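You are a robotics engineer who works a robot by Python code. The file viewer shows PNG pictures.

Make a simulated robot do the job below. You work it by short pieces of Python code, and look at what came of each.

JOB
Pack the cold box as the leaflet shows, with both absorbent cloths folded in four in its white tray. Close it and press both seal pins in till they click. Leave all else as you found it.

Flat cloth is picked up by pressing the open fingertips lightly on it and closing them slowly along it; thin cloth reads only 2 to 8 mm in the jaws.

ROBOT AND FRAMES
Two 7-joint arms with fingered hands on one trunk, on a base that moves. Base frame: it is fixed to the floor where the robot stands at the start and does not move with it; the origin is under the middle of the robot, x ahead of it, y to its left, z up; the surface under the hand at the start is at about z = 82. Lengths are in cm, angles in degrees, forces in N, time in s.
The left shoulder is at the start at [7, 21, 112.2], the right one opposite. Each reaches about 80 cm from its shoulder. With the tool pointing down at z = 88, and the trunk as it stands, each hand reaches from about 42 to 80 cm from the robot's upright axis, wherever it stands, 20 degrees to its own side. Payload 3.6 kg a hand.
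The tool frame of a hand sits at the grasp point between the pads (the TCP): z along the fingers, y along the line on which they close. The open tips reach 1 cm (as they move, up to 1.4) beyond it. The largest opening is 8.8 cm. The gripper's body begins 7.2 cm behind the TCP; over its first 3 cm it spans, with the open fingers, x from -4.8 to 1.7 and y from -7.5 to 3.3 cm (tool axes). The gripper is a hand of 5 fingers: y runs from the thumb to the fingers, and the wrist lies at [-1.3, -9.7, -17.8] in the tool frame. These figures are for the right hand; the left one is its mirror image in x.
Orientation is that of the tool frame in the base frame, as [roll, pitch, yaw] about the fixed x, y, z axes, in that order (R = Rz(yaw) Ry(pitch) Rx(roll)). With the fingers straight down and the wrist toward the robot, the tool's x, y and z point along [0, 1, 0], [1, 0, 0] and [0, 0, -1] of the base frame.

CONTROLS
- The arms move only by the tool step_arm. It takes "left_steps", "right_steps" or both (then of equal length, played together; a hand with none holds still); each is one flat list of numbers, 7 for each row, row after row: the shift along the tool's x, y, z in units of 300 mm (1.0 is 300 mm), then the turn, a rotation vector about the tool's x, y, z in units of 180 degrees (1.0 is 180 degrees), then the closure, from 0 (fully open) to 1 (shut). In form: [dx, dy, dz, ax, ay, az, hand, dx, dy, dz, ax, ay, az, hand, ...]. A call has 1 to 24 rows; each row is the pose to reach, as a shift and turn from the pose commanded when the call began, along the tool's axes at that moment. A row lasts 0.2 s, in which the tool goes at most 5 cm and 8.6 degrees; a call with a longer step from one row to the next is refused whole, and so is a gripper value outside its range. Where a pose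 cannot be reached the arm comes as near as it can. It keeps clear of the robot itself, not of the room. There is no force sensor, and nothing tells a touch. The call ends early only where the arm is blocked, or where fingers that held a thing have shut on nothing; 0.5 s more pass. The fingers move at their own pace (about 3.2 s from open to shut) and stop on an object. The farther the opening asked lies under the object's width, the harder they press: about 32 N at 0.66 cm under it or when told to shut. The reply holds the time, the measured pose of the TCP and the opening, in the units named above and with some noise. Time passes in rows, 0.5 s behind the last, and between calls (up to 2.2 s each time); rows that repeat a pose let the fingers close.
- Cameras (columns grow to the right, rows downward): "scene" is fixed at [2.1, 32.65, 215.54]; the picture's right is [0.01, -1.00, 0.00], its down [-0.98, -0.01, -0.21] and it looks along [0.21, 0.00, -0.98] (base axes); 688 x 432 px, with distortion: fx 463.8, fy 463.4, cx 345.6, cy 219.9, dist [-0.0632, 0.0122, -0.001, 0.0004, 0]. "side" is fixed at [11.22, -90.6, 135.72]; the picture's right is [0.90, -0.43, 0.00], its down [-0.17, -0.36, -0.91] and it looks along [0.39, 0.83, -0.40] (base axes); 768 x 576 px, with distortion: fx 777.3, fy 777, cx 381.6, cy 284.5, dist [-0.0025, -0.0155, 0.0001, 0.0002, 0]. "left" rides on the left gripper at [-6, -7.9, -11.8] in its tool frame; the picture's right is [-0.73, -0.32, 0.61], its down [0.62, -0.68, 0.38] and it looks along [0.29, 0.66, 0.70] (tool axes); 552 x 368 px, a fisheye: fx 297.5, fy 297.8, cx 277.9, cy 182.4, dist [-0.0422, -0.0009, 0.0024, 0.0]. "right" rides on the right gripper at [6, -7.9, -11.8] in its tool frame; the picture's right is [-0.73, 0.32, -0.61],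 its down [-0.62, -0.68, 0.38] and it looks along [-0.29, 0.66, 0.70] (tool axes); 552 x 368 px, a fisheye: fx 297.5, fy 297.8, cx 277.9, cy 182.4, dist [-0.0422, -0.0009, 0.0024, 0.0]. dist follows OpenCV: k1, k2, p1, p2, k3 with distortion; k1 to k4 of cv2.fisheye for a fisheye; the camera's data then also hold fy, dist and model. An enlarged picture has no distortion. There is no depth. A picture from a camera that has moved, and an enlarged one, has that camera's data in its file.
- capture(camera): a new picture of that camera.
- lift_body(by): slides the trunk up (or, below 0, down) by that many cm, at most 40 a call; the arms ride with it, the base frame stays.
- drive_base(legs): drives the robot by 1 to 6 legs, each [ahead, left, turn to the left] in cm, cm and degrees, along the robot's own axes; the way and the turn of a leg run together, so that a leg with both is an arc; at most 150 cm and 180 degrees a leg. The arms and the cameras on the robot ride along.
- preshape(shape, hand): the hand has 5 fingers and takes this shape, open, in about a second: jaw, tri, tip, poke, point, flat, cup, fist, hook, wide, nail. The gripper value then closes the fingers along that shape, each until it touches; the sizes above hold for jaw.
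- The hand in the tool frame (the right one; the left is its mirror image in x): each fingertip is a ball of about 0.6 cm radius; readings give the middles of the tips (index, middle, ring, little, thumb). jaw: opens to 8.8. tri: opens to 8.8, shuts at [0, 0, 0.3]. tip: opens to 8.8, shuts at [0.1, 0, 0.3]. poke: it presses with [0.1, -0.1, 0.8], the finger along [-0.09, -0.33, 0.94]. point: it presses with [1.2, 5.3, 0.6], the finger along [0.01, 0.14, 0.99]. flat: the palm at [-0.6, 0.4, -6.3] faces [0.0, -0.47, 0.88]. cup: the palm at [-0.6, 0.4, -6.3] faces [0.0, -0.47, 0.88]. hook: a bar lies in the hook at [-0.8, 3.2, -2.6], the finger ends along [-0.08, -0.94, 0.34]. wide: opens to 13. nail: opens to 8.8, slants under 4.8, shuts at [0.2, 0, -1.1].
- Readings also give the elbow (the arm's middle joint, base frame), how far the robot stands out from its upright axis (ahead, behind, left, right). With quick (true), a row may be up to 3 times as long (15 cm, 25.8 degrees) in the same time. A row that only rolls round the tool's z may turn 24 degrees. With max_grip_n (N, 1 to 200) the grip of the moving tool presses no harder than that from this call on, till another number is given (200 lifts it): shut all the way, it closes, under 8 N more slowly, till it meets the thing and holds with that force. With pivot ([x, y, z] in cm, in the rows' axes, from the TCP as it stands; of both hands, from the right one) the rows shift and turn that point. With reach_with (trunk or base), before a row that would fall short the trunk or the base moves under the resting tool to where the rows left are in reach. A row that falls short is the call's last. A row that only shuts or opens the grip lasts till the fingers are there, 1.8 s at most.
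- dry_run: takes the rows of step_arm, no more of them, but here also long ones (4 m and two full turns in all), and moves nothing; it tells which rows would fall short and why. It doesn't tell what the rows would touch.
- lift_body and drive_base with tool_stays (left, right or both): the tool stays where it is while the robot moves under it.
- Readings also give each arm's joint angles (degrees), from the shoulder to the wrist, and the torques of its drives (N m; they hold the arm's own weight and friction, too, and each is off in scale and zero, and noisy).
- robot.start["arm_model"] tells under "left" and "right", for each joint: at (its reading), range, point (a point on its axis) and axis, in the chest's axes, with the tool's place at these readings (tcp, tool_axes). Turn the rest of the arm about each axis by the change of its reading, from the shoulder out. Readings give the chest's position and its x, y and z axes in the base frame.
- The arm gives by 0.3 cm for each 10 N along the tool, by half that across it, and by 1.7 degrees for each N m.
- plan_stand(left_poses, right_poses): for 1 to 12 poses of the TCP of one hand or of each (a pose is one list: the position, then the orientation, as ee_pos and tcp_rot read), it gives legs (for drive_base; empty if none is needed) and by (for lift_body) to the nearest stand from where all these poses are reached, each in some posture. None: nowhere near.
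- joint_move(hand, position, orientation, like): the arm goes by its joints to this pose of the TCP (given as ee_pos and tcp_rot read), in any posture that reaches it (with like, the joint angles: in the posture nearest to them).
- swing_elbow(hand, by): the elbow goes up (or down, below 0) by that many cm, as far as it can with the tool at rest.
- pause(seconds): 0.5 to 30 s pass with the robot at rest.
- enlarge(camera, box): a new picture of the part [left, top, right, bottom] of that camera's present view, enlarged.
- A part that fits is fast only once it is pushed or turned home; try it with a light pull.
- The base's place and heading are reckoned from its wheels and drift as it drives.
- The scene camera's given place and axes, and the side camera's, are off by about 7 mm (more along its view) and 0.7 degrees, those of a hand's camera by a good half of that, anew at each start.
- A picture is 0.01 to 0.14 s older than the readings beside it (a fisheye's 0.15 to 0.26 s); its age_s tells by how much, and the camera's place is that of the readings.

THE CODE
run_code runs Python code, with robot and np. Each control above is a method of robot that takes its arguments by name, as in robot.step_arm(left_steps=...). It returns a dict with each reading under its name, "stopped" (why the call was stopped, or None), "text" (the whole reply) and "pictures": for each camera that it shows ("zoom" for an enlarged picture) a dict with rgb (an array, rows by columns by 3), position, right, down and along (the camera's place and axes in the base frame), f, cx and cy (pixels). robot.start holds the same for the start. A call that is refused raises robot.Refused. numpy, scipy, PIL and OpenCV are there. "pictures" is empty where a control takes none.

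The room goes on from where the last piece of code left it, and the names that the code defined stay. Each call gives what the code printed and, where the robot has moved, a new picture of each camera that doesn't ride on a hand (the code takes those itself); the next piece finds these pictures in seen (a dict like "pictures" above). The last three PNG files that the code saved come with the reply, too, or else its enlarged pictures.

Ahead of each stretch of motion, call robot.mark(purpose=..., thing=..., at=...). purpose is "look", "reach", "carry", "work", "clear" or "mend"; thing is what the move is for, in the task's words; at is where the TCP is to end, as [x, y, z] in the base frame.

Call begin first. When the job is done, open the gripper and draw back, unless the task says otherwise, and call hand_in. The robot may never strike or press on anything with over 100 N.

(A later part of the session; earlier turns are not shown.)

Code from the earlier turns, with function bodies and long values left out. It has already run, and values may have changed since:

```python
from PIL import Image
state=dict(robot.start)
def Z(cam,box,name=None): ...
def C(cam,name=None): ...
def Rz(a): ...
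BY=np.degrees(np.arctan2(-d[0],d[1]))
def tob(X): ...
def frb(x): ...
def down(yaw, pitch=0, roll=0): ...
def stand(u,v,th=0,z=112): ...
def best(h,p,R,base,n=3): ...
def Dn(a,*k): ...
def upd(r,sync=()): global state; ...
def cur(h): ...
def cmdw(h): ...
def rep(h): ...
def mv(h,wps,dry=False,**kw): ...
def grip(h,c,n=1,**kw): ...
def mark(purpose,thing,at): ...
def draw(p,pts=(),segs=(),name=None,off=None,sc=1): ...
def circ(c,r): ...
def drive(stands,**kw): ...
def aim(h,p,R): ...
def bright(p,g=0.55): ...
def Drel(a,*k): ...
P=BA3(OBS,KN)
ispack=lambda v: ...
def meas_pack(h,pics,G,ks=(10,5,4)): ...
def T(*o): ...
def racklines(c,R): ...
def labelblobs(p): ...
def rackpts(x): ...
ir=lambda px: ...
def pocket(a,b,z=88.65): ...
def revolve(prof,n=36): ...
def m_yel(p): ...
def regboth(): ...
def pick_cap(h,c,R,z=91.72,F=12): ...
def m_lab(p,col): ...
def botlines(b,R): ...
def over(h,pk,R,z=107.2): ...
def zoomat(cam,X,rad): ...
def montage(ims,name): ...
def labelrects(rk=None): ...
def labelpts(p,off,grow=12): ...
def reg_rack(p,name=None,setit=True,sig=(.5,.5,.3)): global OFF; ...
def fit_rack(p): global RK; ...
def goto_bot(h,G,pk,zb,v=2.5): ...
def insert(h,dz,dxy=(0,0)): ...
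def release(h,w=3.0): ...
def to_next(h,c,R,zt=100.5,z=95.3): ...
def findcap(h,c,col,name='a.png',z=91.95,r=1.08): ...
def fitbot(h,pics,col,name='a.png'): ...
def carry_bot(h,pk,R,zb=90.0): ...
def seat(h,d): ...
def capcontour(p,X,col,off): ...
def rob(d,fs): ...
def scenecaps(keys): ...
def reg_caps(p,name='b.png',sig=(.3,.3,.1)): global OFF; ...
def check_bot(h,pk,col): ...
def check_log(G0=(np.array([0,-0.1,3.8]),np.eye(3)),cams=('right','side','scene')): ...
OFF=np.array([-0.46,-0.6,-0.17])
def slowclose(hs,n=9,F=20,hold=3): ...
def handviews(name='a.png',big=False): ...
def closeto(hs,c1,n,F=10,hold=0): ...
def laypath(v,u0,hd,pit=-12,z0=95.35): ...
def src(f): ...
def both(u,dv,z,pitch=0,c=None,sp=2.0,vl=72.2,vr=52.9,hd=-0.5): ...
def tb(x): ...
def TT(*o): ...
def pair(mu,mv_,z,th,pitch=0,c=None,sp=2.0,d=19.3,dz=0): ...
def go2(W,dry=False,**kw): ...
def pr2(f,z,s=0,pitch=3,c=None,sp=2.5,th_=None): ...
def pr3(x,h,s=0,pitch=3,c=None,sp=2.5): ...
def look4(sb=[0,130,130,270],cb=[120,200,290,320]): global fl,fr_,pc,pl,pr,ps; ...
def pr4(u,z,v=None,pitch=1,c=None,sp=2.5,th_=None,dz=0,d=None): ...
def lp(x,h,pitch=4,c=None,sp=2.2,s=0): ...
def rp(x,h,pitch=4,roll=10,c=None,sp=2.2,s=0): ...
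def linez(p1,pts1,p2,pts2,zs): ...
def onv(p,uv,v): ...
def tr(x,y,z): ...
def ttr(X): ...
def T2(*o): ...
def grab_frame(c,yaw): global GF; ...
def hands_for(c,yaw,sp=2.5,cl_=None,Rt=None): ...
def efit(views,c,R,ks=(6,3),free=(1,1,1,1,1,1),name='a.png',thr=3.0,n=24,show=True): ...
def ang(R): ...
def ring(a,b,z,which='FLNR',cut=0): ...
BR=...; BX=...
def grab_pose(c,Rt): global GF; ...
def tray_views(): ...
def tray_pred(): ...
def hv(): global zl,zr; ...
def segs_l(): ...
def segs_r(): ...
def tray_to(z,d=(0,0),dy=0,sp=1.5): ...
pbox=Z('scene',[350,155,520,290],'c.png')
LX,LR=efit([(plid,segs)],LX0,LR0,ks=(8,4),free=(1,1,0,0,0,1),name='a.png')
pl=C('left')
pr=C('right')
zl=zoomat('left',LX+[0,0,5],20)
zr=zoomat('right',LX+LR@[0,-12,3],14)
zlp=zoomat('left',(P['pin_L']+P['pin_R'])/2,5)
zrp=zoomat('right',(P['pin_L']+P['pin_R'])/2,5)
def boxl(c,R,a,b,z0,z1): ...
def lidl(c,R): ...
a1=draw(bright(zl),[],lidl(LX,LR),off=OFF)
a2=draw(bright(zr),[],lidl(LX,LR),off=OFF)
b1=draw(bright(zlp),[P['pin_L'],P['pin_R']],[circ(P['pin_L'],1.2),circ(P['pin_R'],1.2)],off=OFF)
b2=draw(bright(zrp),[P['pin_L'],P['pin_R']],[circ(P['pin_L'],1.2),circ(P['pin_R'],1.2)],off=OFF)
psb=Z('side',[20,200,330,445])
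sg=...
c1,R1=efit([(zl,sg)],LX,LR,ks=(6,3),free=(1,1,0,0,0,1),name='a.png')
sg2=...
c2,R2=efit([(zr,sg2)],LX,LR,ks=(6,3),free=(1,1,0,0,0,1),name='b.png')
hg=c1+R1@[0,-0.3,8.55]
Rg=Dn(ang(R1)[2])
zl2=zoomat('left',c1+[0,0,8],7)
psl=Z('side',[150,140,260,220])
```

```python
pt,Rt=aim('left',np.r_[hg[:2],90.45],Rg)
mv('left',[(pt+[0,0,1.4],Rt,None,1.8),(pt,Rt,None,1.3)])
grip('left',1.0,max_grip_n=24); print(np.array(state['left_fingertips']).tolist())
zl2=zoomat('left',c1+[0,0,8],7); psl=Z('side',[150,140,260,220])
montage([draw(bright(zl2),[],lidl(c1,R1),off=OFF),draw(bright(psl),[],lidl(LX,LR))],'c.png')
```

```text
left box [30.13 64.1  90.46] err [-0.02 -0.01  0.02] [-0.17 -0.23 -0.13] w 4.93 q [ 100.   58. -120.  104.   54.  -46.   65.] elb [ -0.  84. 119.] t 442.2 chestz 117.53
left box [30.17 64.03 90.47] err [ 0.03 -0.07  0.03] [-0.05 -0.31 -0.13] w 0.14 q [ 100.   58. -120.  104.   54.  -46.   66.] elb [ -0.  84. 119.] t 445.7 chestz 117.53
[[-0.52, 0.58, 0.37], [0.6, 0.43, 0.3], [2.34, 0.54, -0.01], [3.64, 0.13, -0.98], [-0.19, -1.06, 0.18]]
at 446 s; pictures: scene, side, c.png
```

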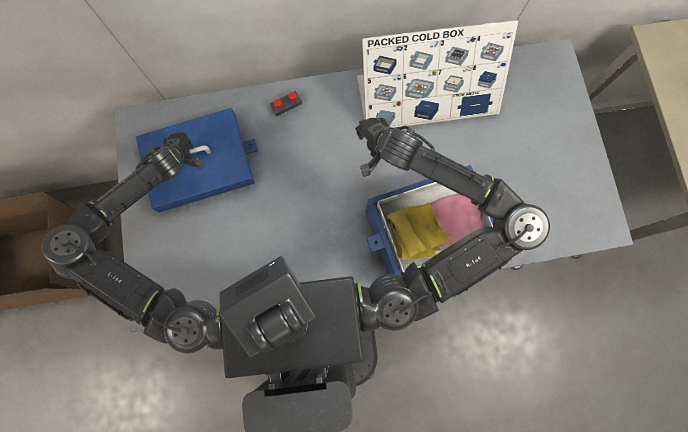

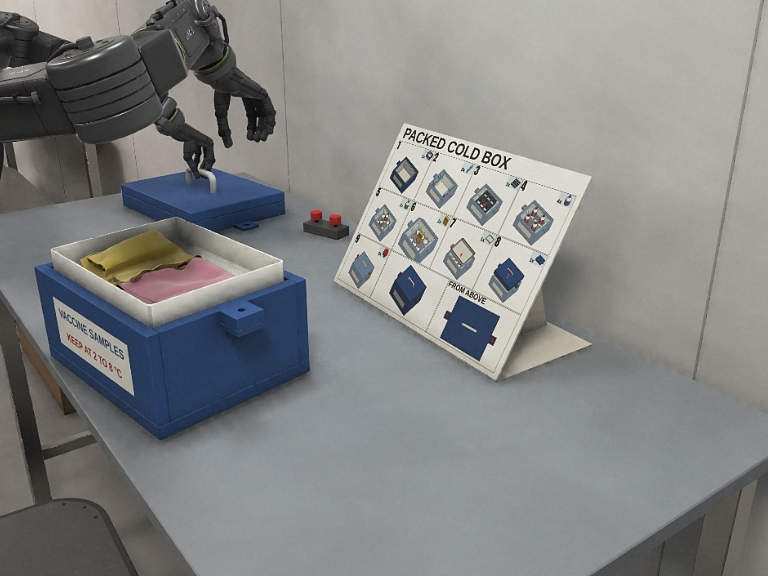

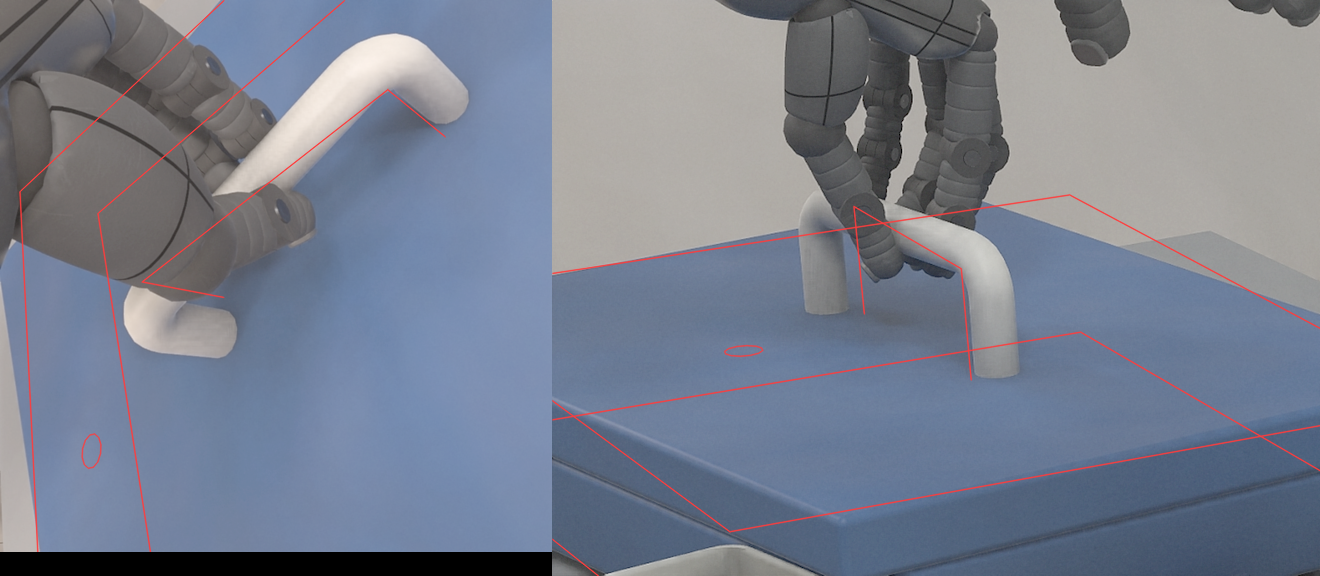

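```python
psl=Z('side',[110,150,300,250]); plid=Z('scene',[125,95,275,220]); zr=zoomat('right',LX+LR@[0,-12,3],16)
R0_=Rz(BY+8.5)
sgS=[([11.68,-14.3,5],[11.68,-2,5]),([-11.68,3,0],[-11.68,14,0]),([-11,14.95,5],[-2,14.95,5]),([3,-14.95,0],[11,-14.95,0]),([11.68,-14.95,0.4],[11.68,-14.95,4.6]),([-11.68,14.95,0.4],[-11.68,14.95,4.6])]
sgC=[([11.68,-14.3,5],[11.68,14,5]),([-11.68,-14,0],[-11.68,13,0]),([4,14.95,5],[11,14.95,5]),([3,-14.95,0],[11,-14.95,0]),([-11,-14.95,0],[-3,-14.95,0])]
c3,R3=efit([(psl,sgS),(plid,sgC)],LX,R0_,ks=(16,8,4),name='a.png')
print(tb(c3),ang(R3))
print(state['left_joint torques'])
Image.fromarray(bright(zr)['rgb']).save('b.png')
```

```text
n 220 med 0.25 inl 217
[30.1 64.2 82.2] [0.17 0.53 8.05]
[13.19, -1.58, 7.66, -0.09, -0.49, 0.33, 0.0]
at 446 s; pictures: a.png, b.png
```

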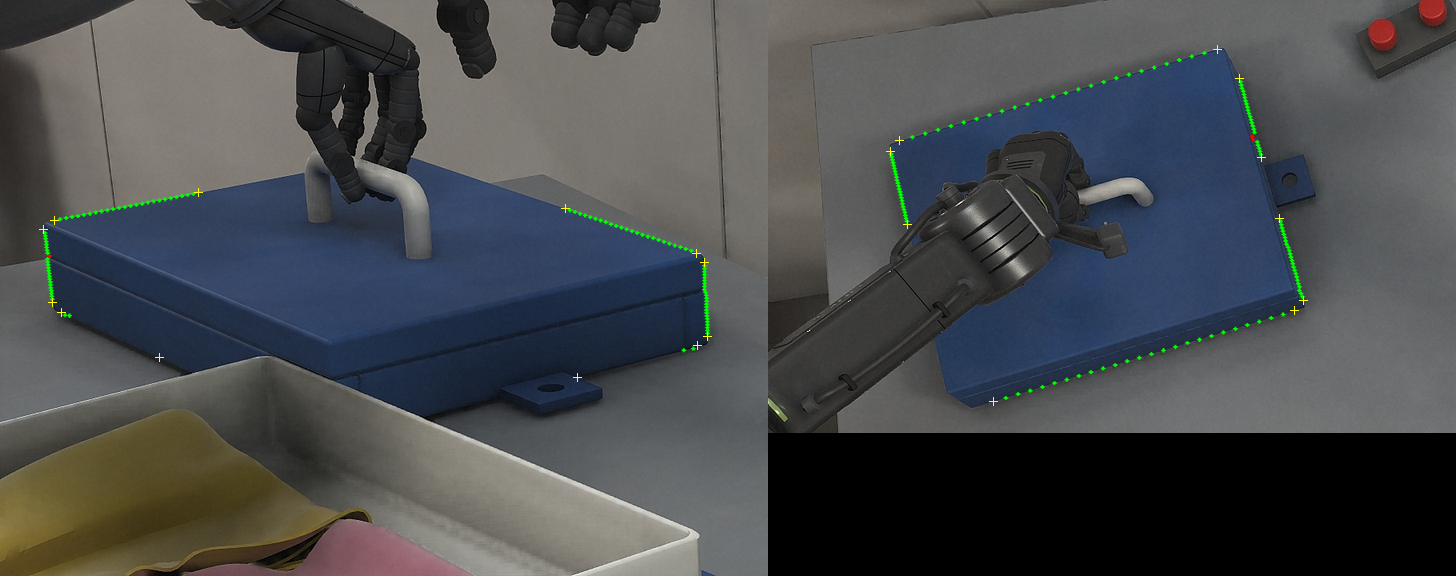

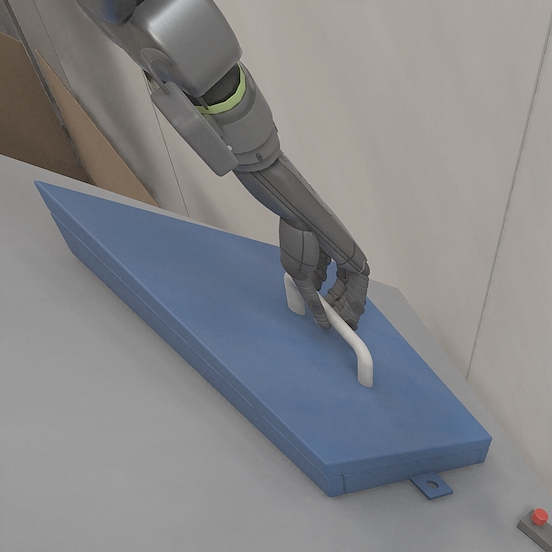

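```python
pc0,Rc0=cmdw('left')
mark('carry','lid',frb([30,64,111]))
mv('left',[(pc0+[0,0,4.0],None,None,1.3)]); print(np.array(state['left_fingertips']).tolist())
psl=Z('side',[110,135,300,240]); plid=Z('scene',[120,90,270,215])
c4,R4=efit([(psl,sgS),(plid,sgC)],c3+[0,0,3.9],R3,ks=(16,8,4),name='a.png')
print(tb(c4),ang(R4))
print(state['left_joint torques'])
```

```text
left box [30.12 64.01 94.45] err [-0.02 -0.1   0.01] [-0.17 -0.23 -0.13] w 0.07 q [ 106.   60. -120.  106.   60.  -49.   62.] elb [ -1.  84. 121.] t 447.9 chestz 117.56
[[-0.52, 0.58, 0.37], [0.94, 0.43, 0.35], [2.34, 0.54, -0.01], [3.64, 0.13, -0.98], [-0.08, -1.13, 0.17]]
n 264 med 0.25 inl 261
[30.  64.1 86.2] [-0.87  1.17  6.35]
[12.07, -1.9, 7.87, -0.73, -0.53, 0.54, 0.0]
at 448 s; pictures: scene, side, a.png
```

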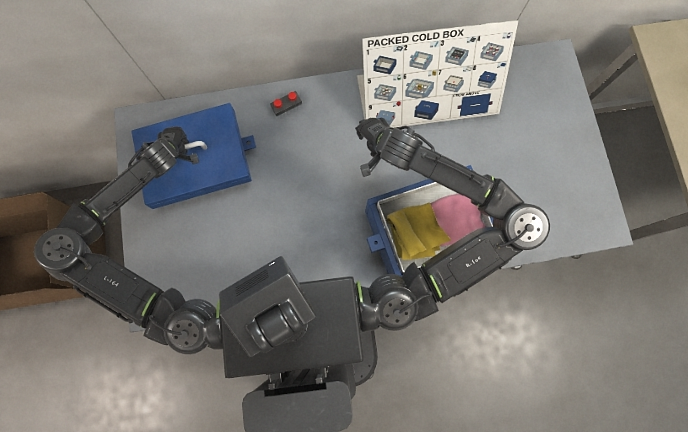

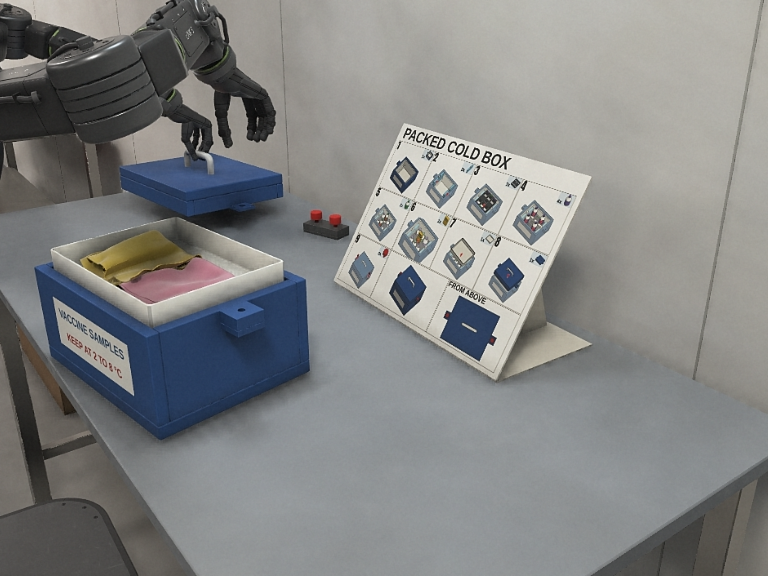

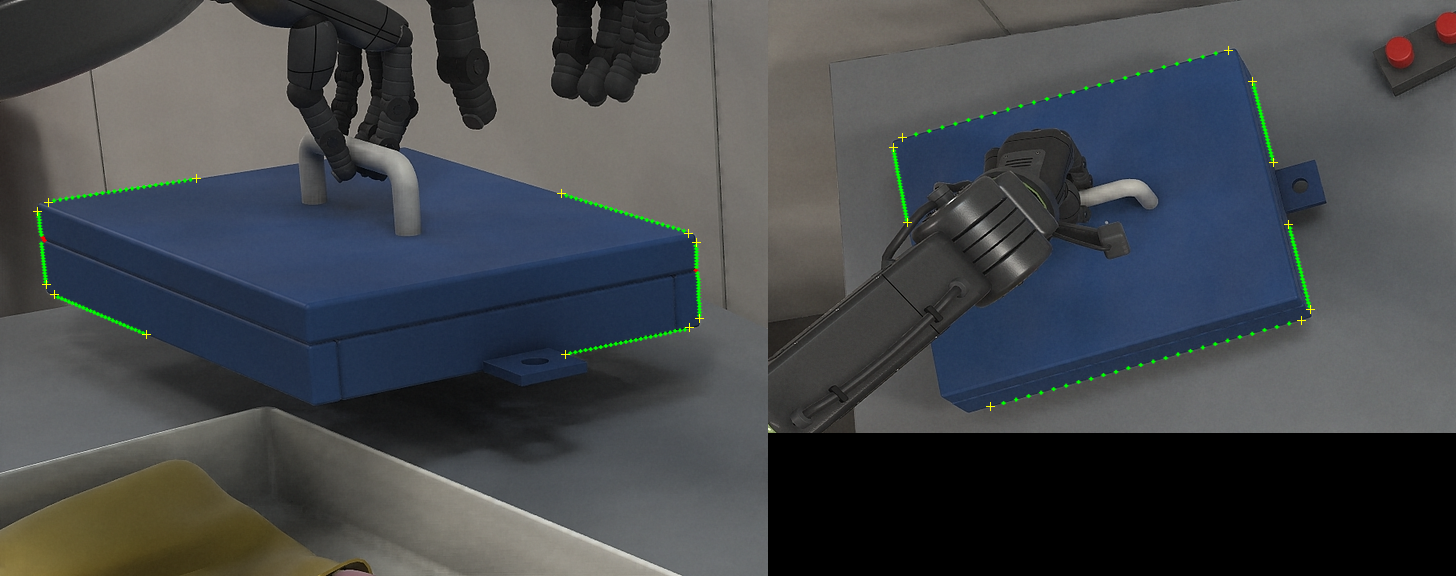

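```python
for st in [(-50,-12,3,134.6),(-50,-8,3,134.6),(-48,-12,3,134.6)]:
    print(st,[round(float(best('left',frb([-2.5,0.1,z]),Dn(1.2),stand(*st),1)[0]),1) for z in (104.3,108,112)])
mark('carry','lid',frb([5.2,18.6,111.5]))
upd(robot.lift_body(by=17),sync=('left','right')); rep('left'); rep('right'); print(np.array(state['left_fingertips']).tolist())
if cur('left')[0][2]>110.5:
    drive([(-50,-12,3)]); print(np.array(state['left_fingertips']).tolist())
```

```text
(-50, -12, 3, 134.6) [12.5, 12.8, 14.2]
(-50, -8, 3, 134.6) [11.0, 12.3, 14.7]
(-48, -12, 3, 134.6) [9.4, 9.9, 11.5]
left box [ 30.25  64.01 111.39] err [0. 0. 0.] [0. 0. 0.] w 0.07 q [ 106.   59. -120.  106.   60.  -49.   62.] elb [ -1.  84. 138.] t 450.6 chestz 134.55
right box [ 17.21  15.25 125.91] err [0. 0. 0.] [0. 0. 0.] w 3.89 q [115.  70. -99. 128.  83. -67.  40.] elb [-10. -11. 140.] t 450.6 chestz 134.55
[[-0.55, 0.5, 0.47], [1.09, 0.4, 0.21], [2.34, 0.54, -0.01], [3.72, 0.25, -1.01], [0.0, -1.17, 0.15]]
legs [[-22.52 -50.67   5.47]]
base [-50.23 -12.49] 3.1267415583421307 [61.0, 27.0, 54.0, 55.0]
left box [  5.28  18.25 111.36] err [0. 0. 0.] [0. 0. 0.] w 0.04 q [ 106.   59. -120.  106.   60.  -49.   62.] elb [-27.  35. 138.] t 454.0 chestz 134.55
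right box [ -3.13 -31.46 125.97] err [0. 0. 0.] [0. 0. 0.] w 3.89 q [115.  70. -99. 128.  83. -67.  40.] elb [-28. -60. 140.] t 454.0 chestz 134.55
[[-0.55, 0.5, 0.47], [1.16, 0.29, 0.26], [2.34, 0.54, -0.01], [3.64, 0.24, -0.93], [0.0, -1.17, 0.15]]
at 454 s; pictures: scene, side
```

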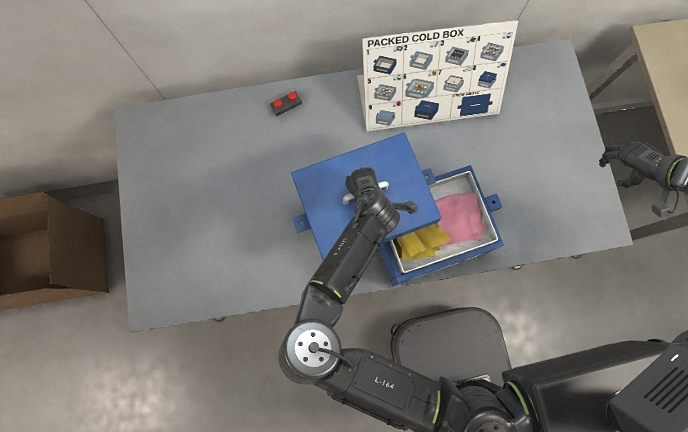

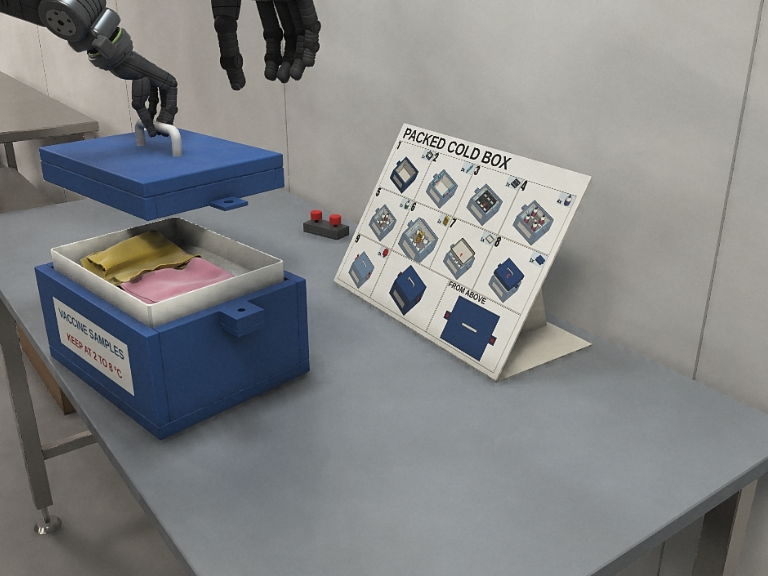

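```python
sgS2=[([11.68,-14.3,5],[11.68,3,5]),([-11.68,-14,0],[-11.68,14,0]),([-11,14.95,5],[-3,14.95,5]),([4,-14.95,0],[11,-14.95,0]),([-11,-14.95,0],[-4,-14.95,0]),([11.68,-14.95,0.4],[11.68,-14.95,4.6]),([-11.68,14.95,0.4],[-11.68,14.95,4.6])]
sgC2=[([11.68,-14.3,5],[11.68,14,5]),([-11,14.95,5],[-4,14.95,5]),([4,14.95,5],[11,14.95,5]),([3,-14.95,0],[11,-14.95,0]),([-11,-14.95,0],[-3,-14.95,0]),([-11.68,-14,0],[-11.68,-2,0])]
psl=Z('side',[25,90,305,300]); plid=Z('scene',[270,125,510,290])
c5,R5=efit([(psl,sgS2),(plid,sgC2)],cur('left')[0]+[0,0,-8.25],Rz(BY+12),ks=(20,10,4),name='a.png')
print('lid',tob(c5),ang(R5),'tcp',tob(cur('left')[0]),ang(cur('left')[1]@down(0).T))
bS=[([11.68,-14.95,-13.5],[11.68,-14.95,-0.5]),([-11.68,14.95,-13.5],[-11.68,14.95,-0.5]),([-11,-14.95,-14.1],[11,-14.95,-14.1]),([-11.68,-14,-14.1],[-11.68,10,-14.1]),([11.68,-14.5,0],[11.68,-10,0])]
bC=[([11.68,-14.5,0],[11.68,13,0]),([4,-14.95,0],[11,-14.95,0]),([-11,-14.95,0],[-4,-14.95,0]),([-11.68,-14.5,0],[-11.68,-8,0])]
cb_,Rb_=efit([(psb,bS),(pbox,bC)],BX,BR,ks=(6,3),free=(1,1,0,0,0,1),name='b.png')
print('box',tob(cb_),ang(Rb_),tob(BX),ang(BR))
```

```text
n 264 med 0.26 inl 258
lid [  4.77  18.27 103.18] [-0.13  0.63 10.81] tcp [  5.28  18.25 111.36] [0.1  0.   3.43]
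n 203 med 0.28 inl 198
box [-2.51  0.08 96.1 ] [0.   0.   9.49] [-2.5   0.11 96.1 ] [0.   0.   9.38]
at 454 s; pictures: a.png, b.png
```

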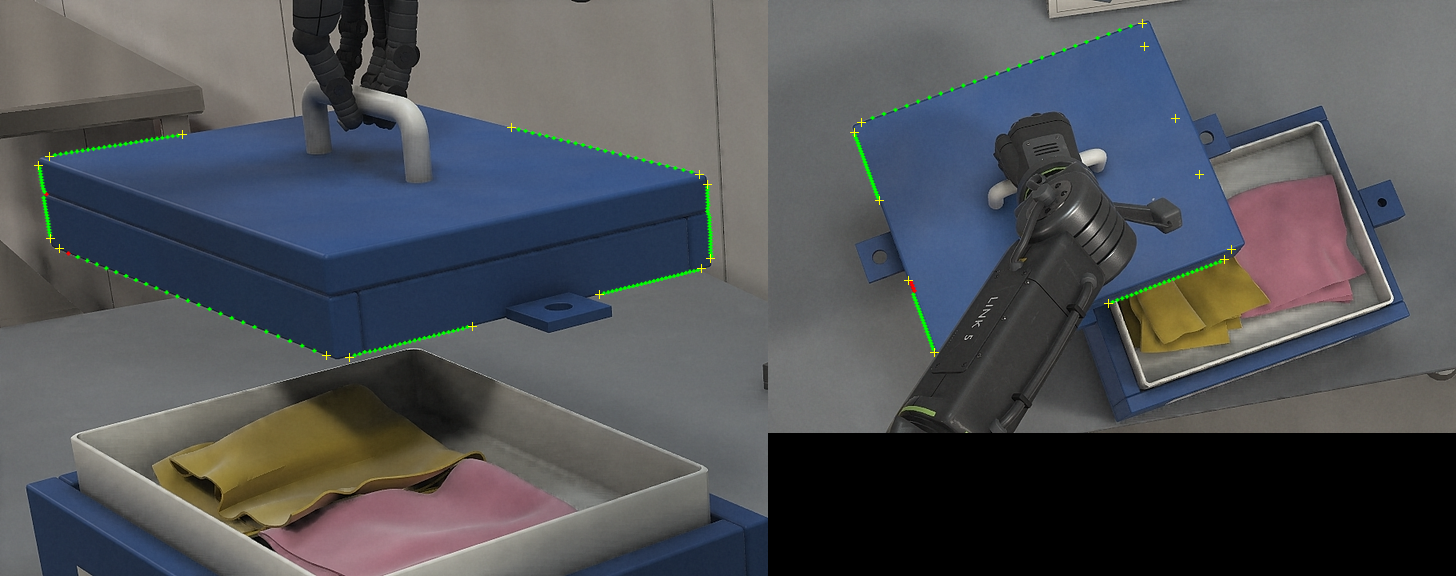

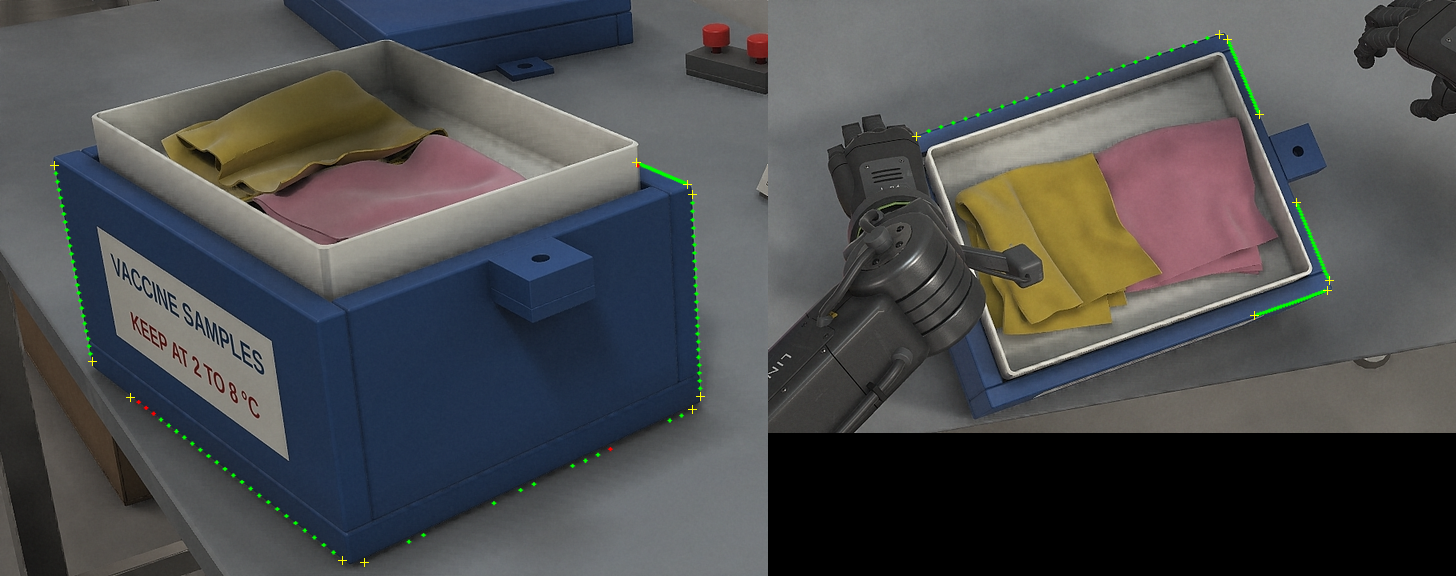

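```python
def lidto(c,R,ct,Rt):
    pc,Rc=cmdw('left'); dR=Rt@R.T
    return ct+dR@(pc-c),dR@Rc
BT=frb([-2.5,0.07,96.1]); BRT=Rz(BY+9.35)
p1,R1_=lidto(c5,R5,BT+[0,0,6.0],BRT); p2,R2_=lidto(c5,R5,BT+[0,0,3.8],BRT)
mark('carry','lid',p2+[0,0,-3.8])
W_=[(p1,R1_,None,2.6),(p2,R2_,None,1.0)]
r=mv('left',W_,dry=True)
if 'every row' in r['text']:
    mv('left',W_); print(np.array(state['left_fingertips']).tolist())
    sgC3=[([11.68,-14.3,5],[11.68,14,5]),([-11,-14.95,5],[-4,-14.95,5]),([4,-14.95,5],[11,-14.95,5]),([-11.68,-14,0],[-11.68,-2,0]),([4,14.95,0],[11,14.95,0])]
    psl=Z('side',[20,150,330,382]); plid=Z('scene',[345,150,535,290])
    c6,R6=efit([(psl,sgS2),(plid,sgC3)],BT+[0,0,3.8],BRT,ks=(8,4),name='a.png')
    print('lid',tob(c6),ang(R6),'rel',BRT.T@(c6-BT))
    Image.fromarray(bright(psl)['rgb']).save('b.png')
```

```text
11 rows; every row is in reach
left fingertips at the last pose, as now bent (base frame): [[28.2, 8.6, 107.8], [27.7, 10.1, 107.9], [27.6, 11.3, 108.2], [27.0, 12.5, 109.2], [26.5, 8.7, 107.9]]
left box [ -2.17  -0.14 108.16] err [-0.07 -0.16  0.07] [-0.01  0.    0.16] w 0.07 q [  98.   38. -117.  123.   43.  -70.   98.] elb [-19.  27. 137.] t 457.6 chestz 134.58
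[[-0.55, 0.5, 0.47], [0.87, 0.25, 0.34], [2.31, 0.42, 0.03], [3.73, -0.03, -1.14], [0.0, -1.17, 0.15]]
n 240 med 0.25 inl 221
lid [ -2.72  -0.18 100.  ] [ 0.   -0.32  9.4 ] rel [-0.26 -0.21  3.9 ]
at 458 s; pictures: scene, side, a.png, b.png
```

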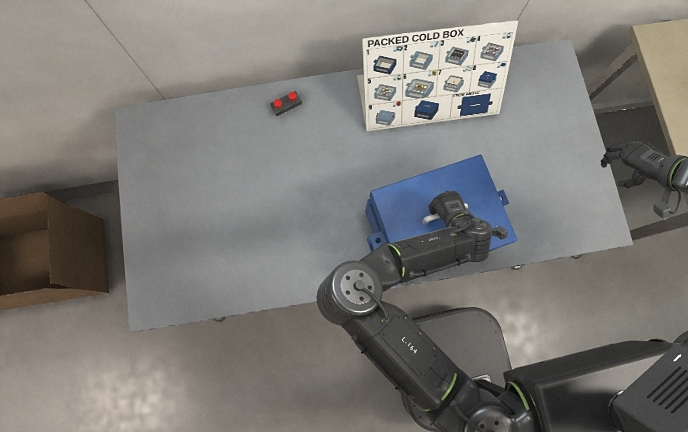

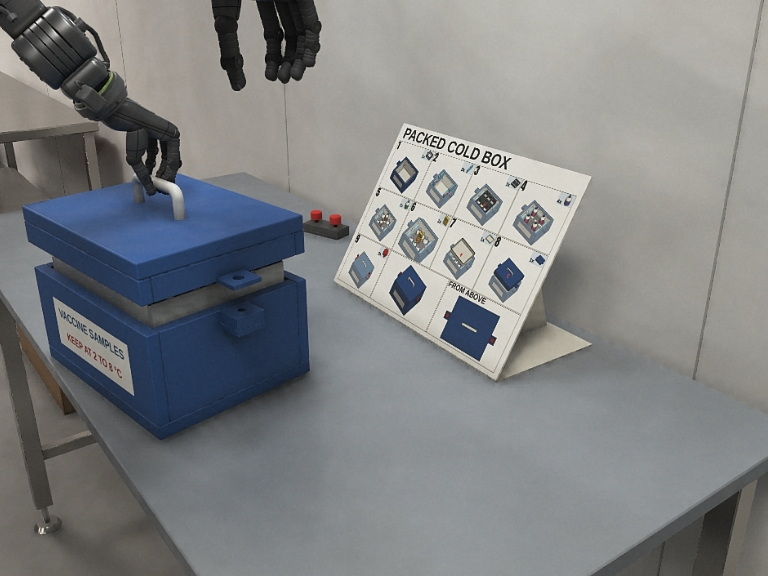

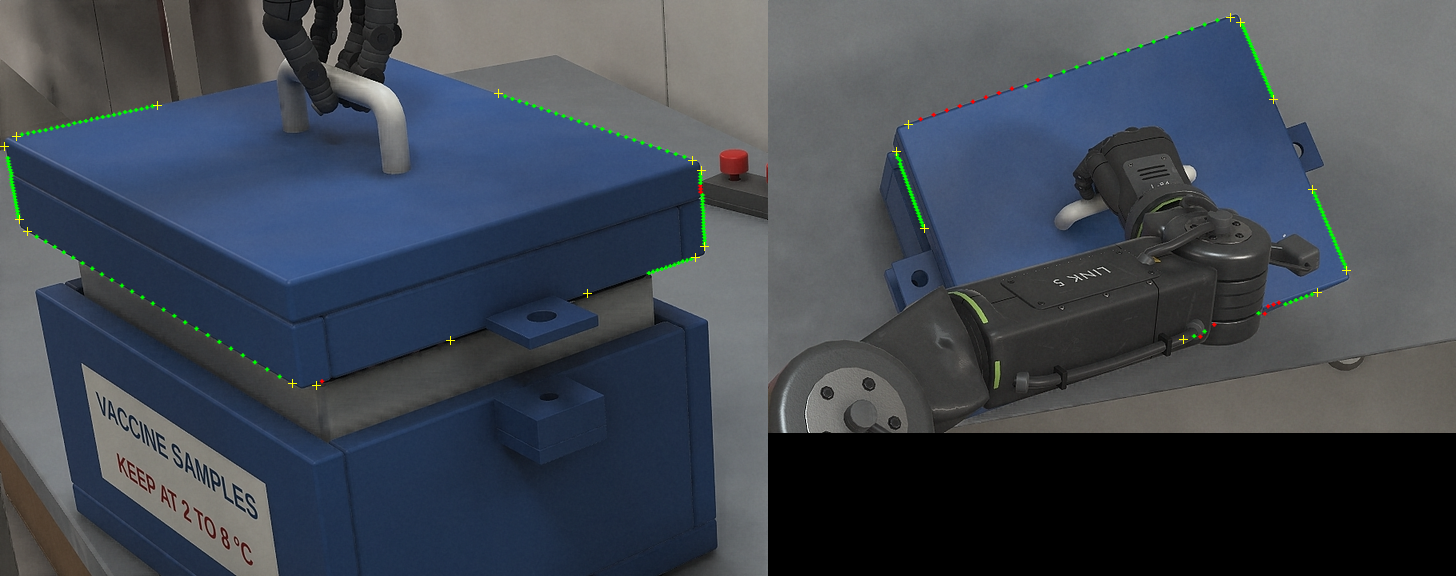

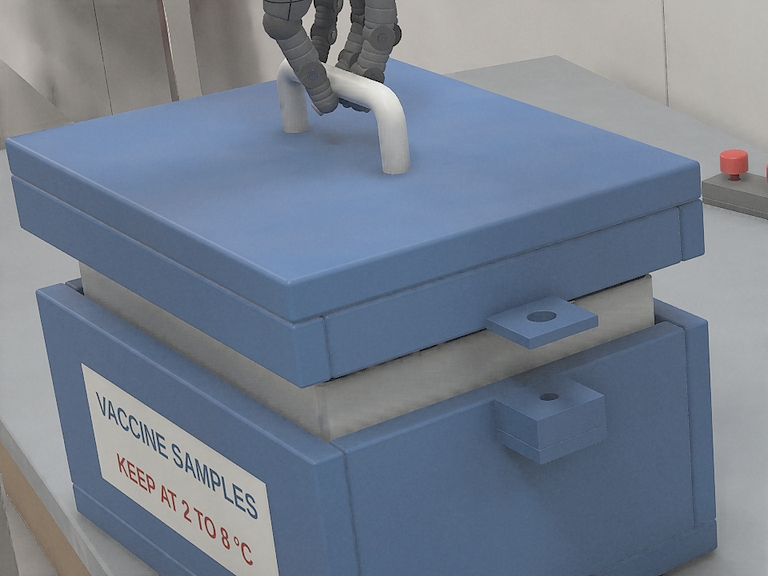

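```python
sgC3=[([11.68,-14.3,5],[11.68,14,5]),([-11,-14.95,5],[-4,-14.95,5]),([4,-14.95,5],[11,-14.95,5]),([-11.68,-14,0],[-11.68,-11,0]),([4,14.95,0],[11,14.95,0])]
for i in range(2):
    psl=Z('side',[15,150,325,382]); plid=Z('scene',[345,150,535,290])
    c6,R6=efit([(psl,sgS2),(plid,sgC3)],BT+[0,0,3.8],BRT,ks=(8,4),name='a.png')
    print('lid',tob(c6),ang(R6),'rel',BRT.T@(c6-BT))
# side view only, with the box in the same picture
cb2,Rb2=efit([(psl,[([11.68,-14.95,-11.5],[11.68,-14.95,-0.5]),([-11.68,14.95,-13.5],[-11.68,14.95,-0.5]),([11.68,-14.5,0],[11.68,-11,0]),([-11.3,14.95,0],[-10,14.95,0])]),(pbox,bC)],BX,BR,ks=(6,3),free=(1,1,0,0,0,1),name='b.png')
print('box',tob(cb2),ang(Rb2))
zz=Z('scene',[355,160,445,230]); draw(bright(zz),[],boxl(c6,R6,11.68,14.95,0,5),'c.png')
```

```text
n 252 med 0.24 inl 241
lid [ -2.72  -0.18 100.01] [-0.02 -0.29  9.37] rel [-0.26 -0.21  3.91]
n 252 med 0.23 inl 243
lid [ -2.72  -0.18 100.01] [-0.02 -0.29  9.36] rel [-0.26 -0.21  3.91]
n 192 med 0.25 inl 191
box [-2.53  0.08 96.1 ] [0.   0.   9.46]
at 458 s; pictures: a.png, b.png, c.png
```

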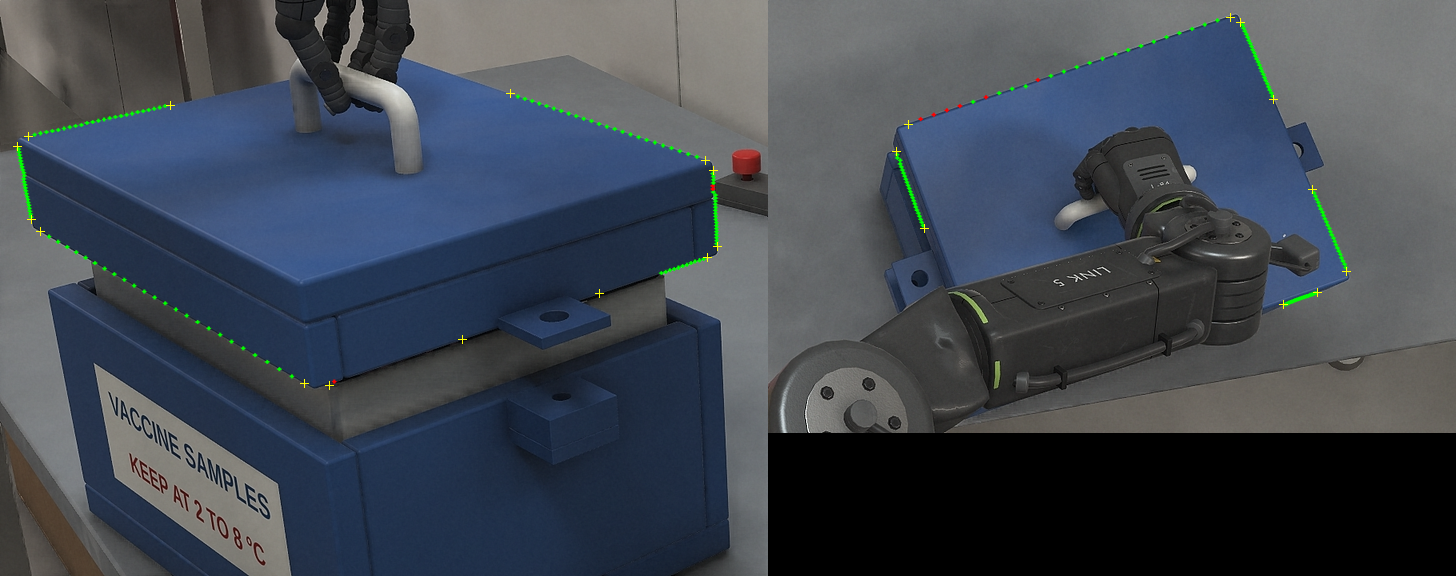

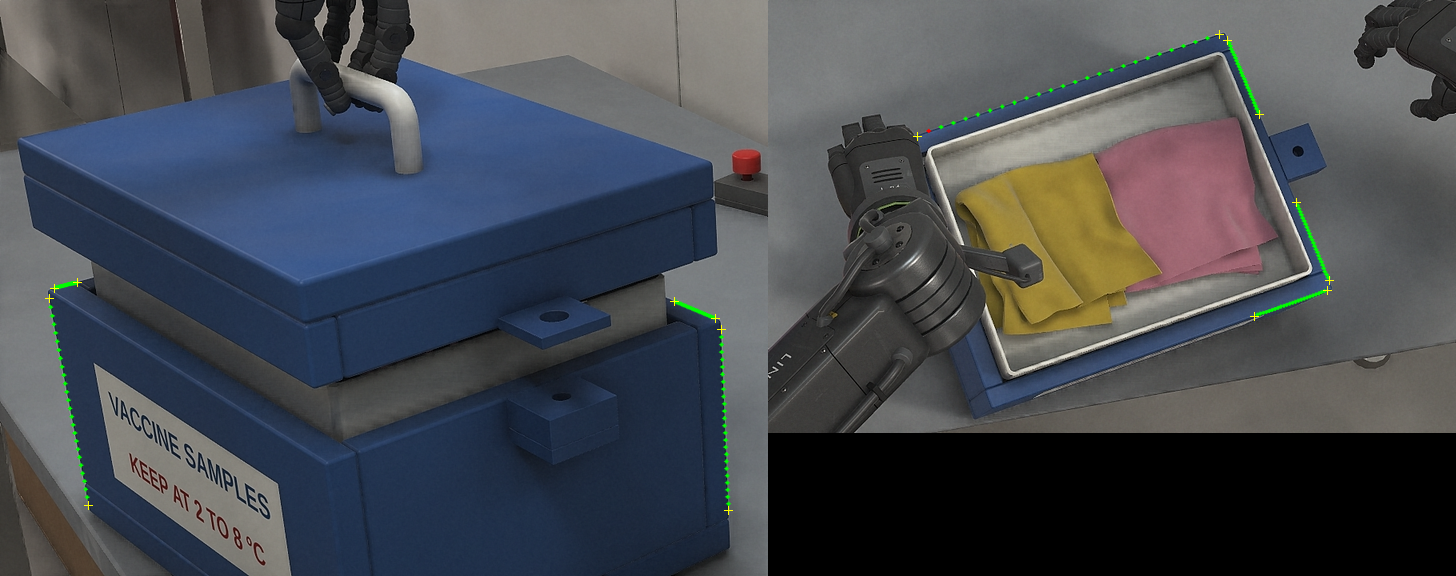

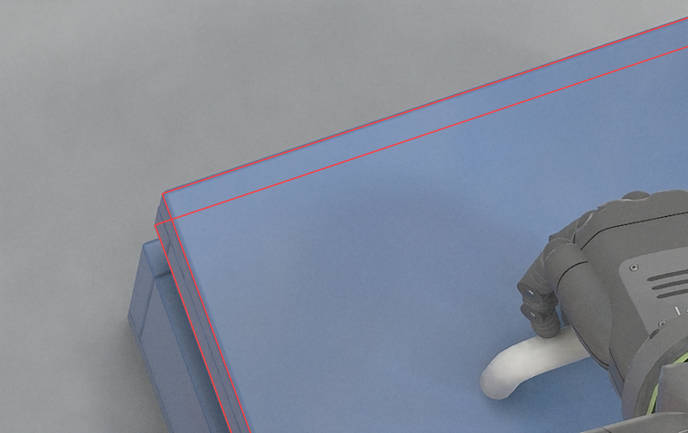

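```python
p1,R1_=lidto(c6,R6,BT+[0,0,3.45],BRT); p2,R2_=lidto(c6,R6,BT+[0,0,1.6],BRT)
mv('left',[(p1,R1_,None,0.5,1.5),(p2,R2_,None,0.55)]); print(np.array(state['left_fingertips']).tolist())
psl=Z('side',[15,150,325,382]); plid=Z('scene',[345,150,535,290])
c7,R7=efit([(psl,sgS2),(plid,sgC3)],BT+[0,0,1.6],BRT,ks=(10,4),name='a.png')
print('lid',tob(c7),ang(R7),'rel',BRT.T@(c7-BT))
```

```text
left box [ -1.91   0.16 105.85] err [-0.08 -0.12  0.07] [ 0.07 -0.27  0.17] w 0.11 q [  95.   38. -118.  121.   39.  -68.   99.] elb [-19.  27. 136.] t 459.2 chestz 134.58
[[-0.55, 0.5, 0.47], [0.85, 0.47, 0.26], [2.3, 0.52, 0.01], [3.71, 0.22, -1.14], [0.0, -1.17, 0.15]]
n 228 med 0.27 inl 200
lid [-2.46  0.14 97.76] [-0.31  0.23  9.42] rel [0.05 0.06 1.66]
at 459 s; pictures: scene, side, a.png
```

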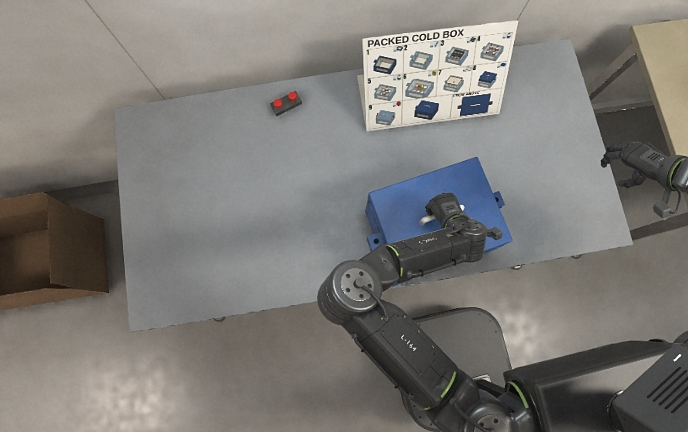

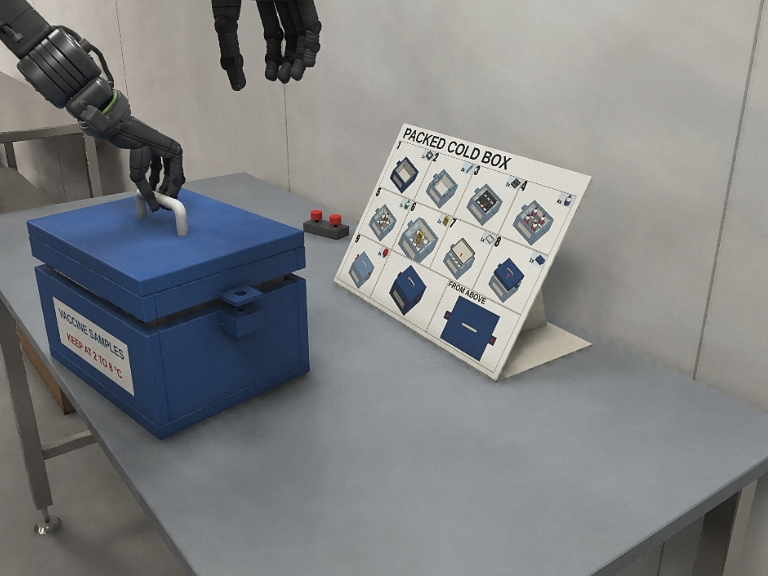

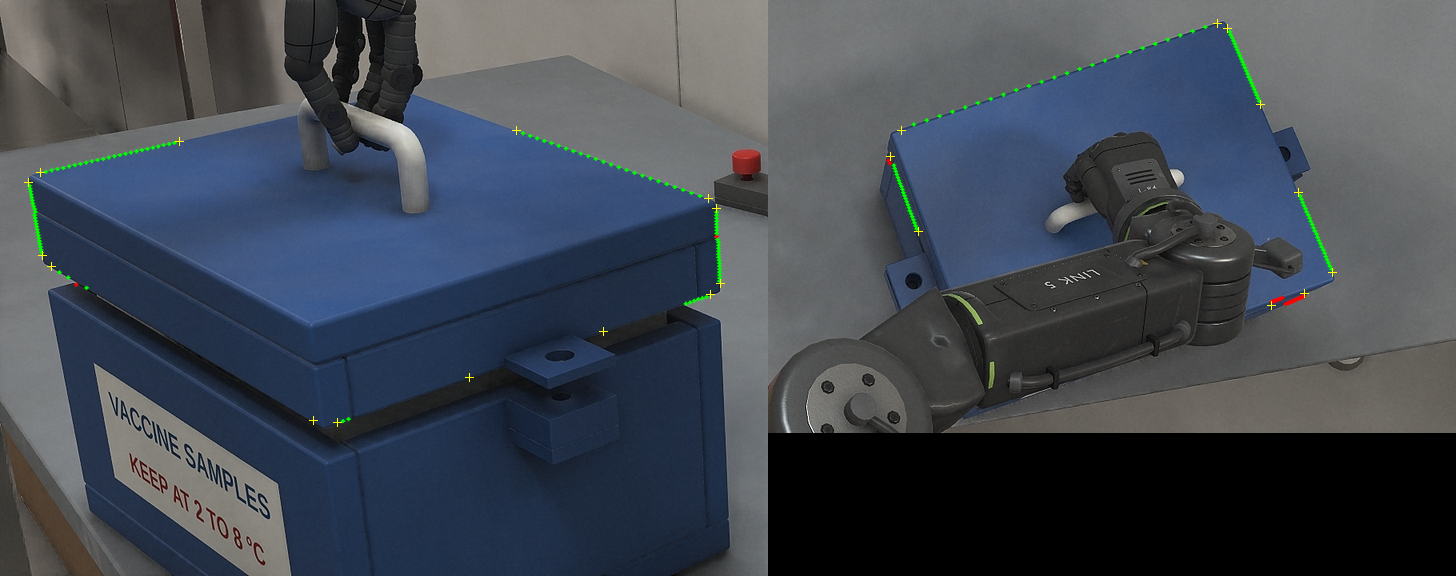

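```python
pc0,Rc0=cmdw('left')
mv('left',[(pc0+BRT@[-0.05,-0.03,-1.72],None,None,0.55)]); print(np.array(state['left_fingertips']).tolist())
sgS4=[([11.68,-14.3,5],[11.68,3,5]),([-11,14.95,5],[-3,14.95,5]),([11.68,-14.95,0.6],[11.68,-14.95,4.6]),([-11.68,14.95,0.6],[-11.68,14.95,4.6])]
sgC4=[([11.68,-14.3,5],[11.68,14,5]),([-11,-14.95,5],[-4,-14.95,5]),([4,-14.95,5],[11,-14.95,5])]
psl=Z('side',[15,150,325,382]); plid=Z('scene',[345,150,535,290])
c8,R8=efit([(psl,sgS4),(plid,sgC4)],BT,BRT,ks=(6,3),name='a.png')
print('lid',tob(c8),ang(R8),'rel',BRT.T@(c8-BT))
z1=Z('side',[205,280,285,340]); z2=Z('scene',[360,225,400,255])
montage([bright(z1)['rgb'],bright(z2)['rgb']],'b.png')
```

```text
left box [ -1.94   0.08 104.37] err [-0.05 -0.15  0.31] [ 0.19 -0.35  0.17] w 0.14 q [  93.   37. -118.  120.   37.  -68.  100.] elb [-19.  27. 134.] t 460.6 chestz 134.6
[[-0.55, 0.5, 0.47], [0.85, 0.36, 0.3], [2.3, 0.48, 0.0], [3.71, 0.22, -1.14], [0.0, -1.17, 0.15]]
n 168 med 0.21 inl 168
lid [-2.49  0.11 96.31] [-0.2   0.14  9.38] rel [0.01 0.03 0.21]
at 461 s; pictures: scene, side, a.png, b.png
```

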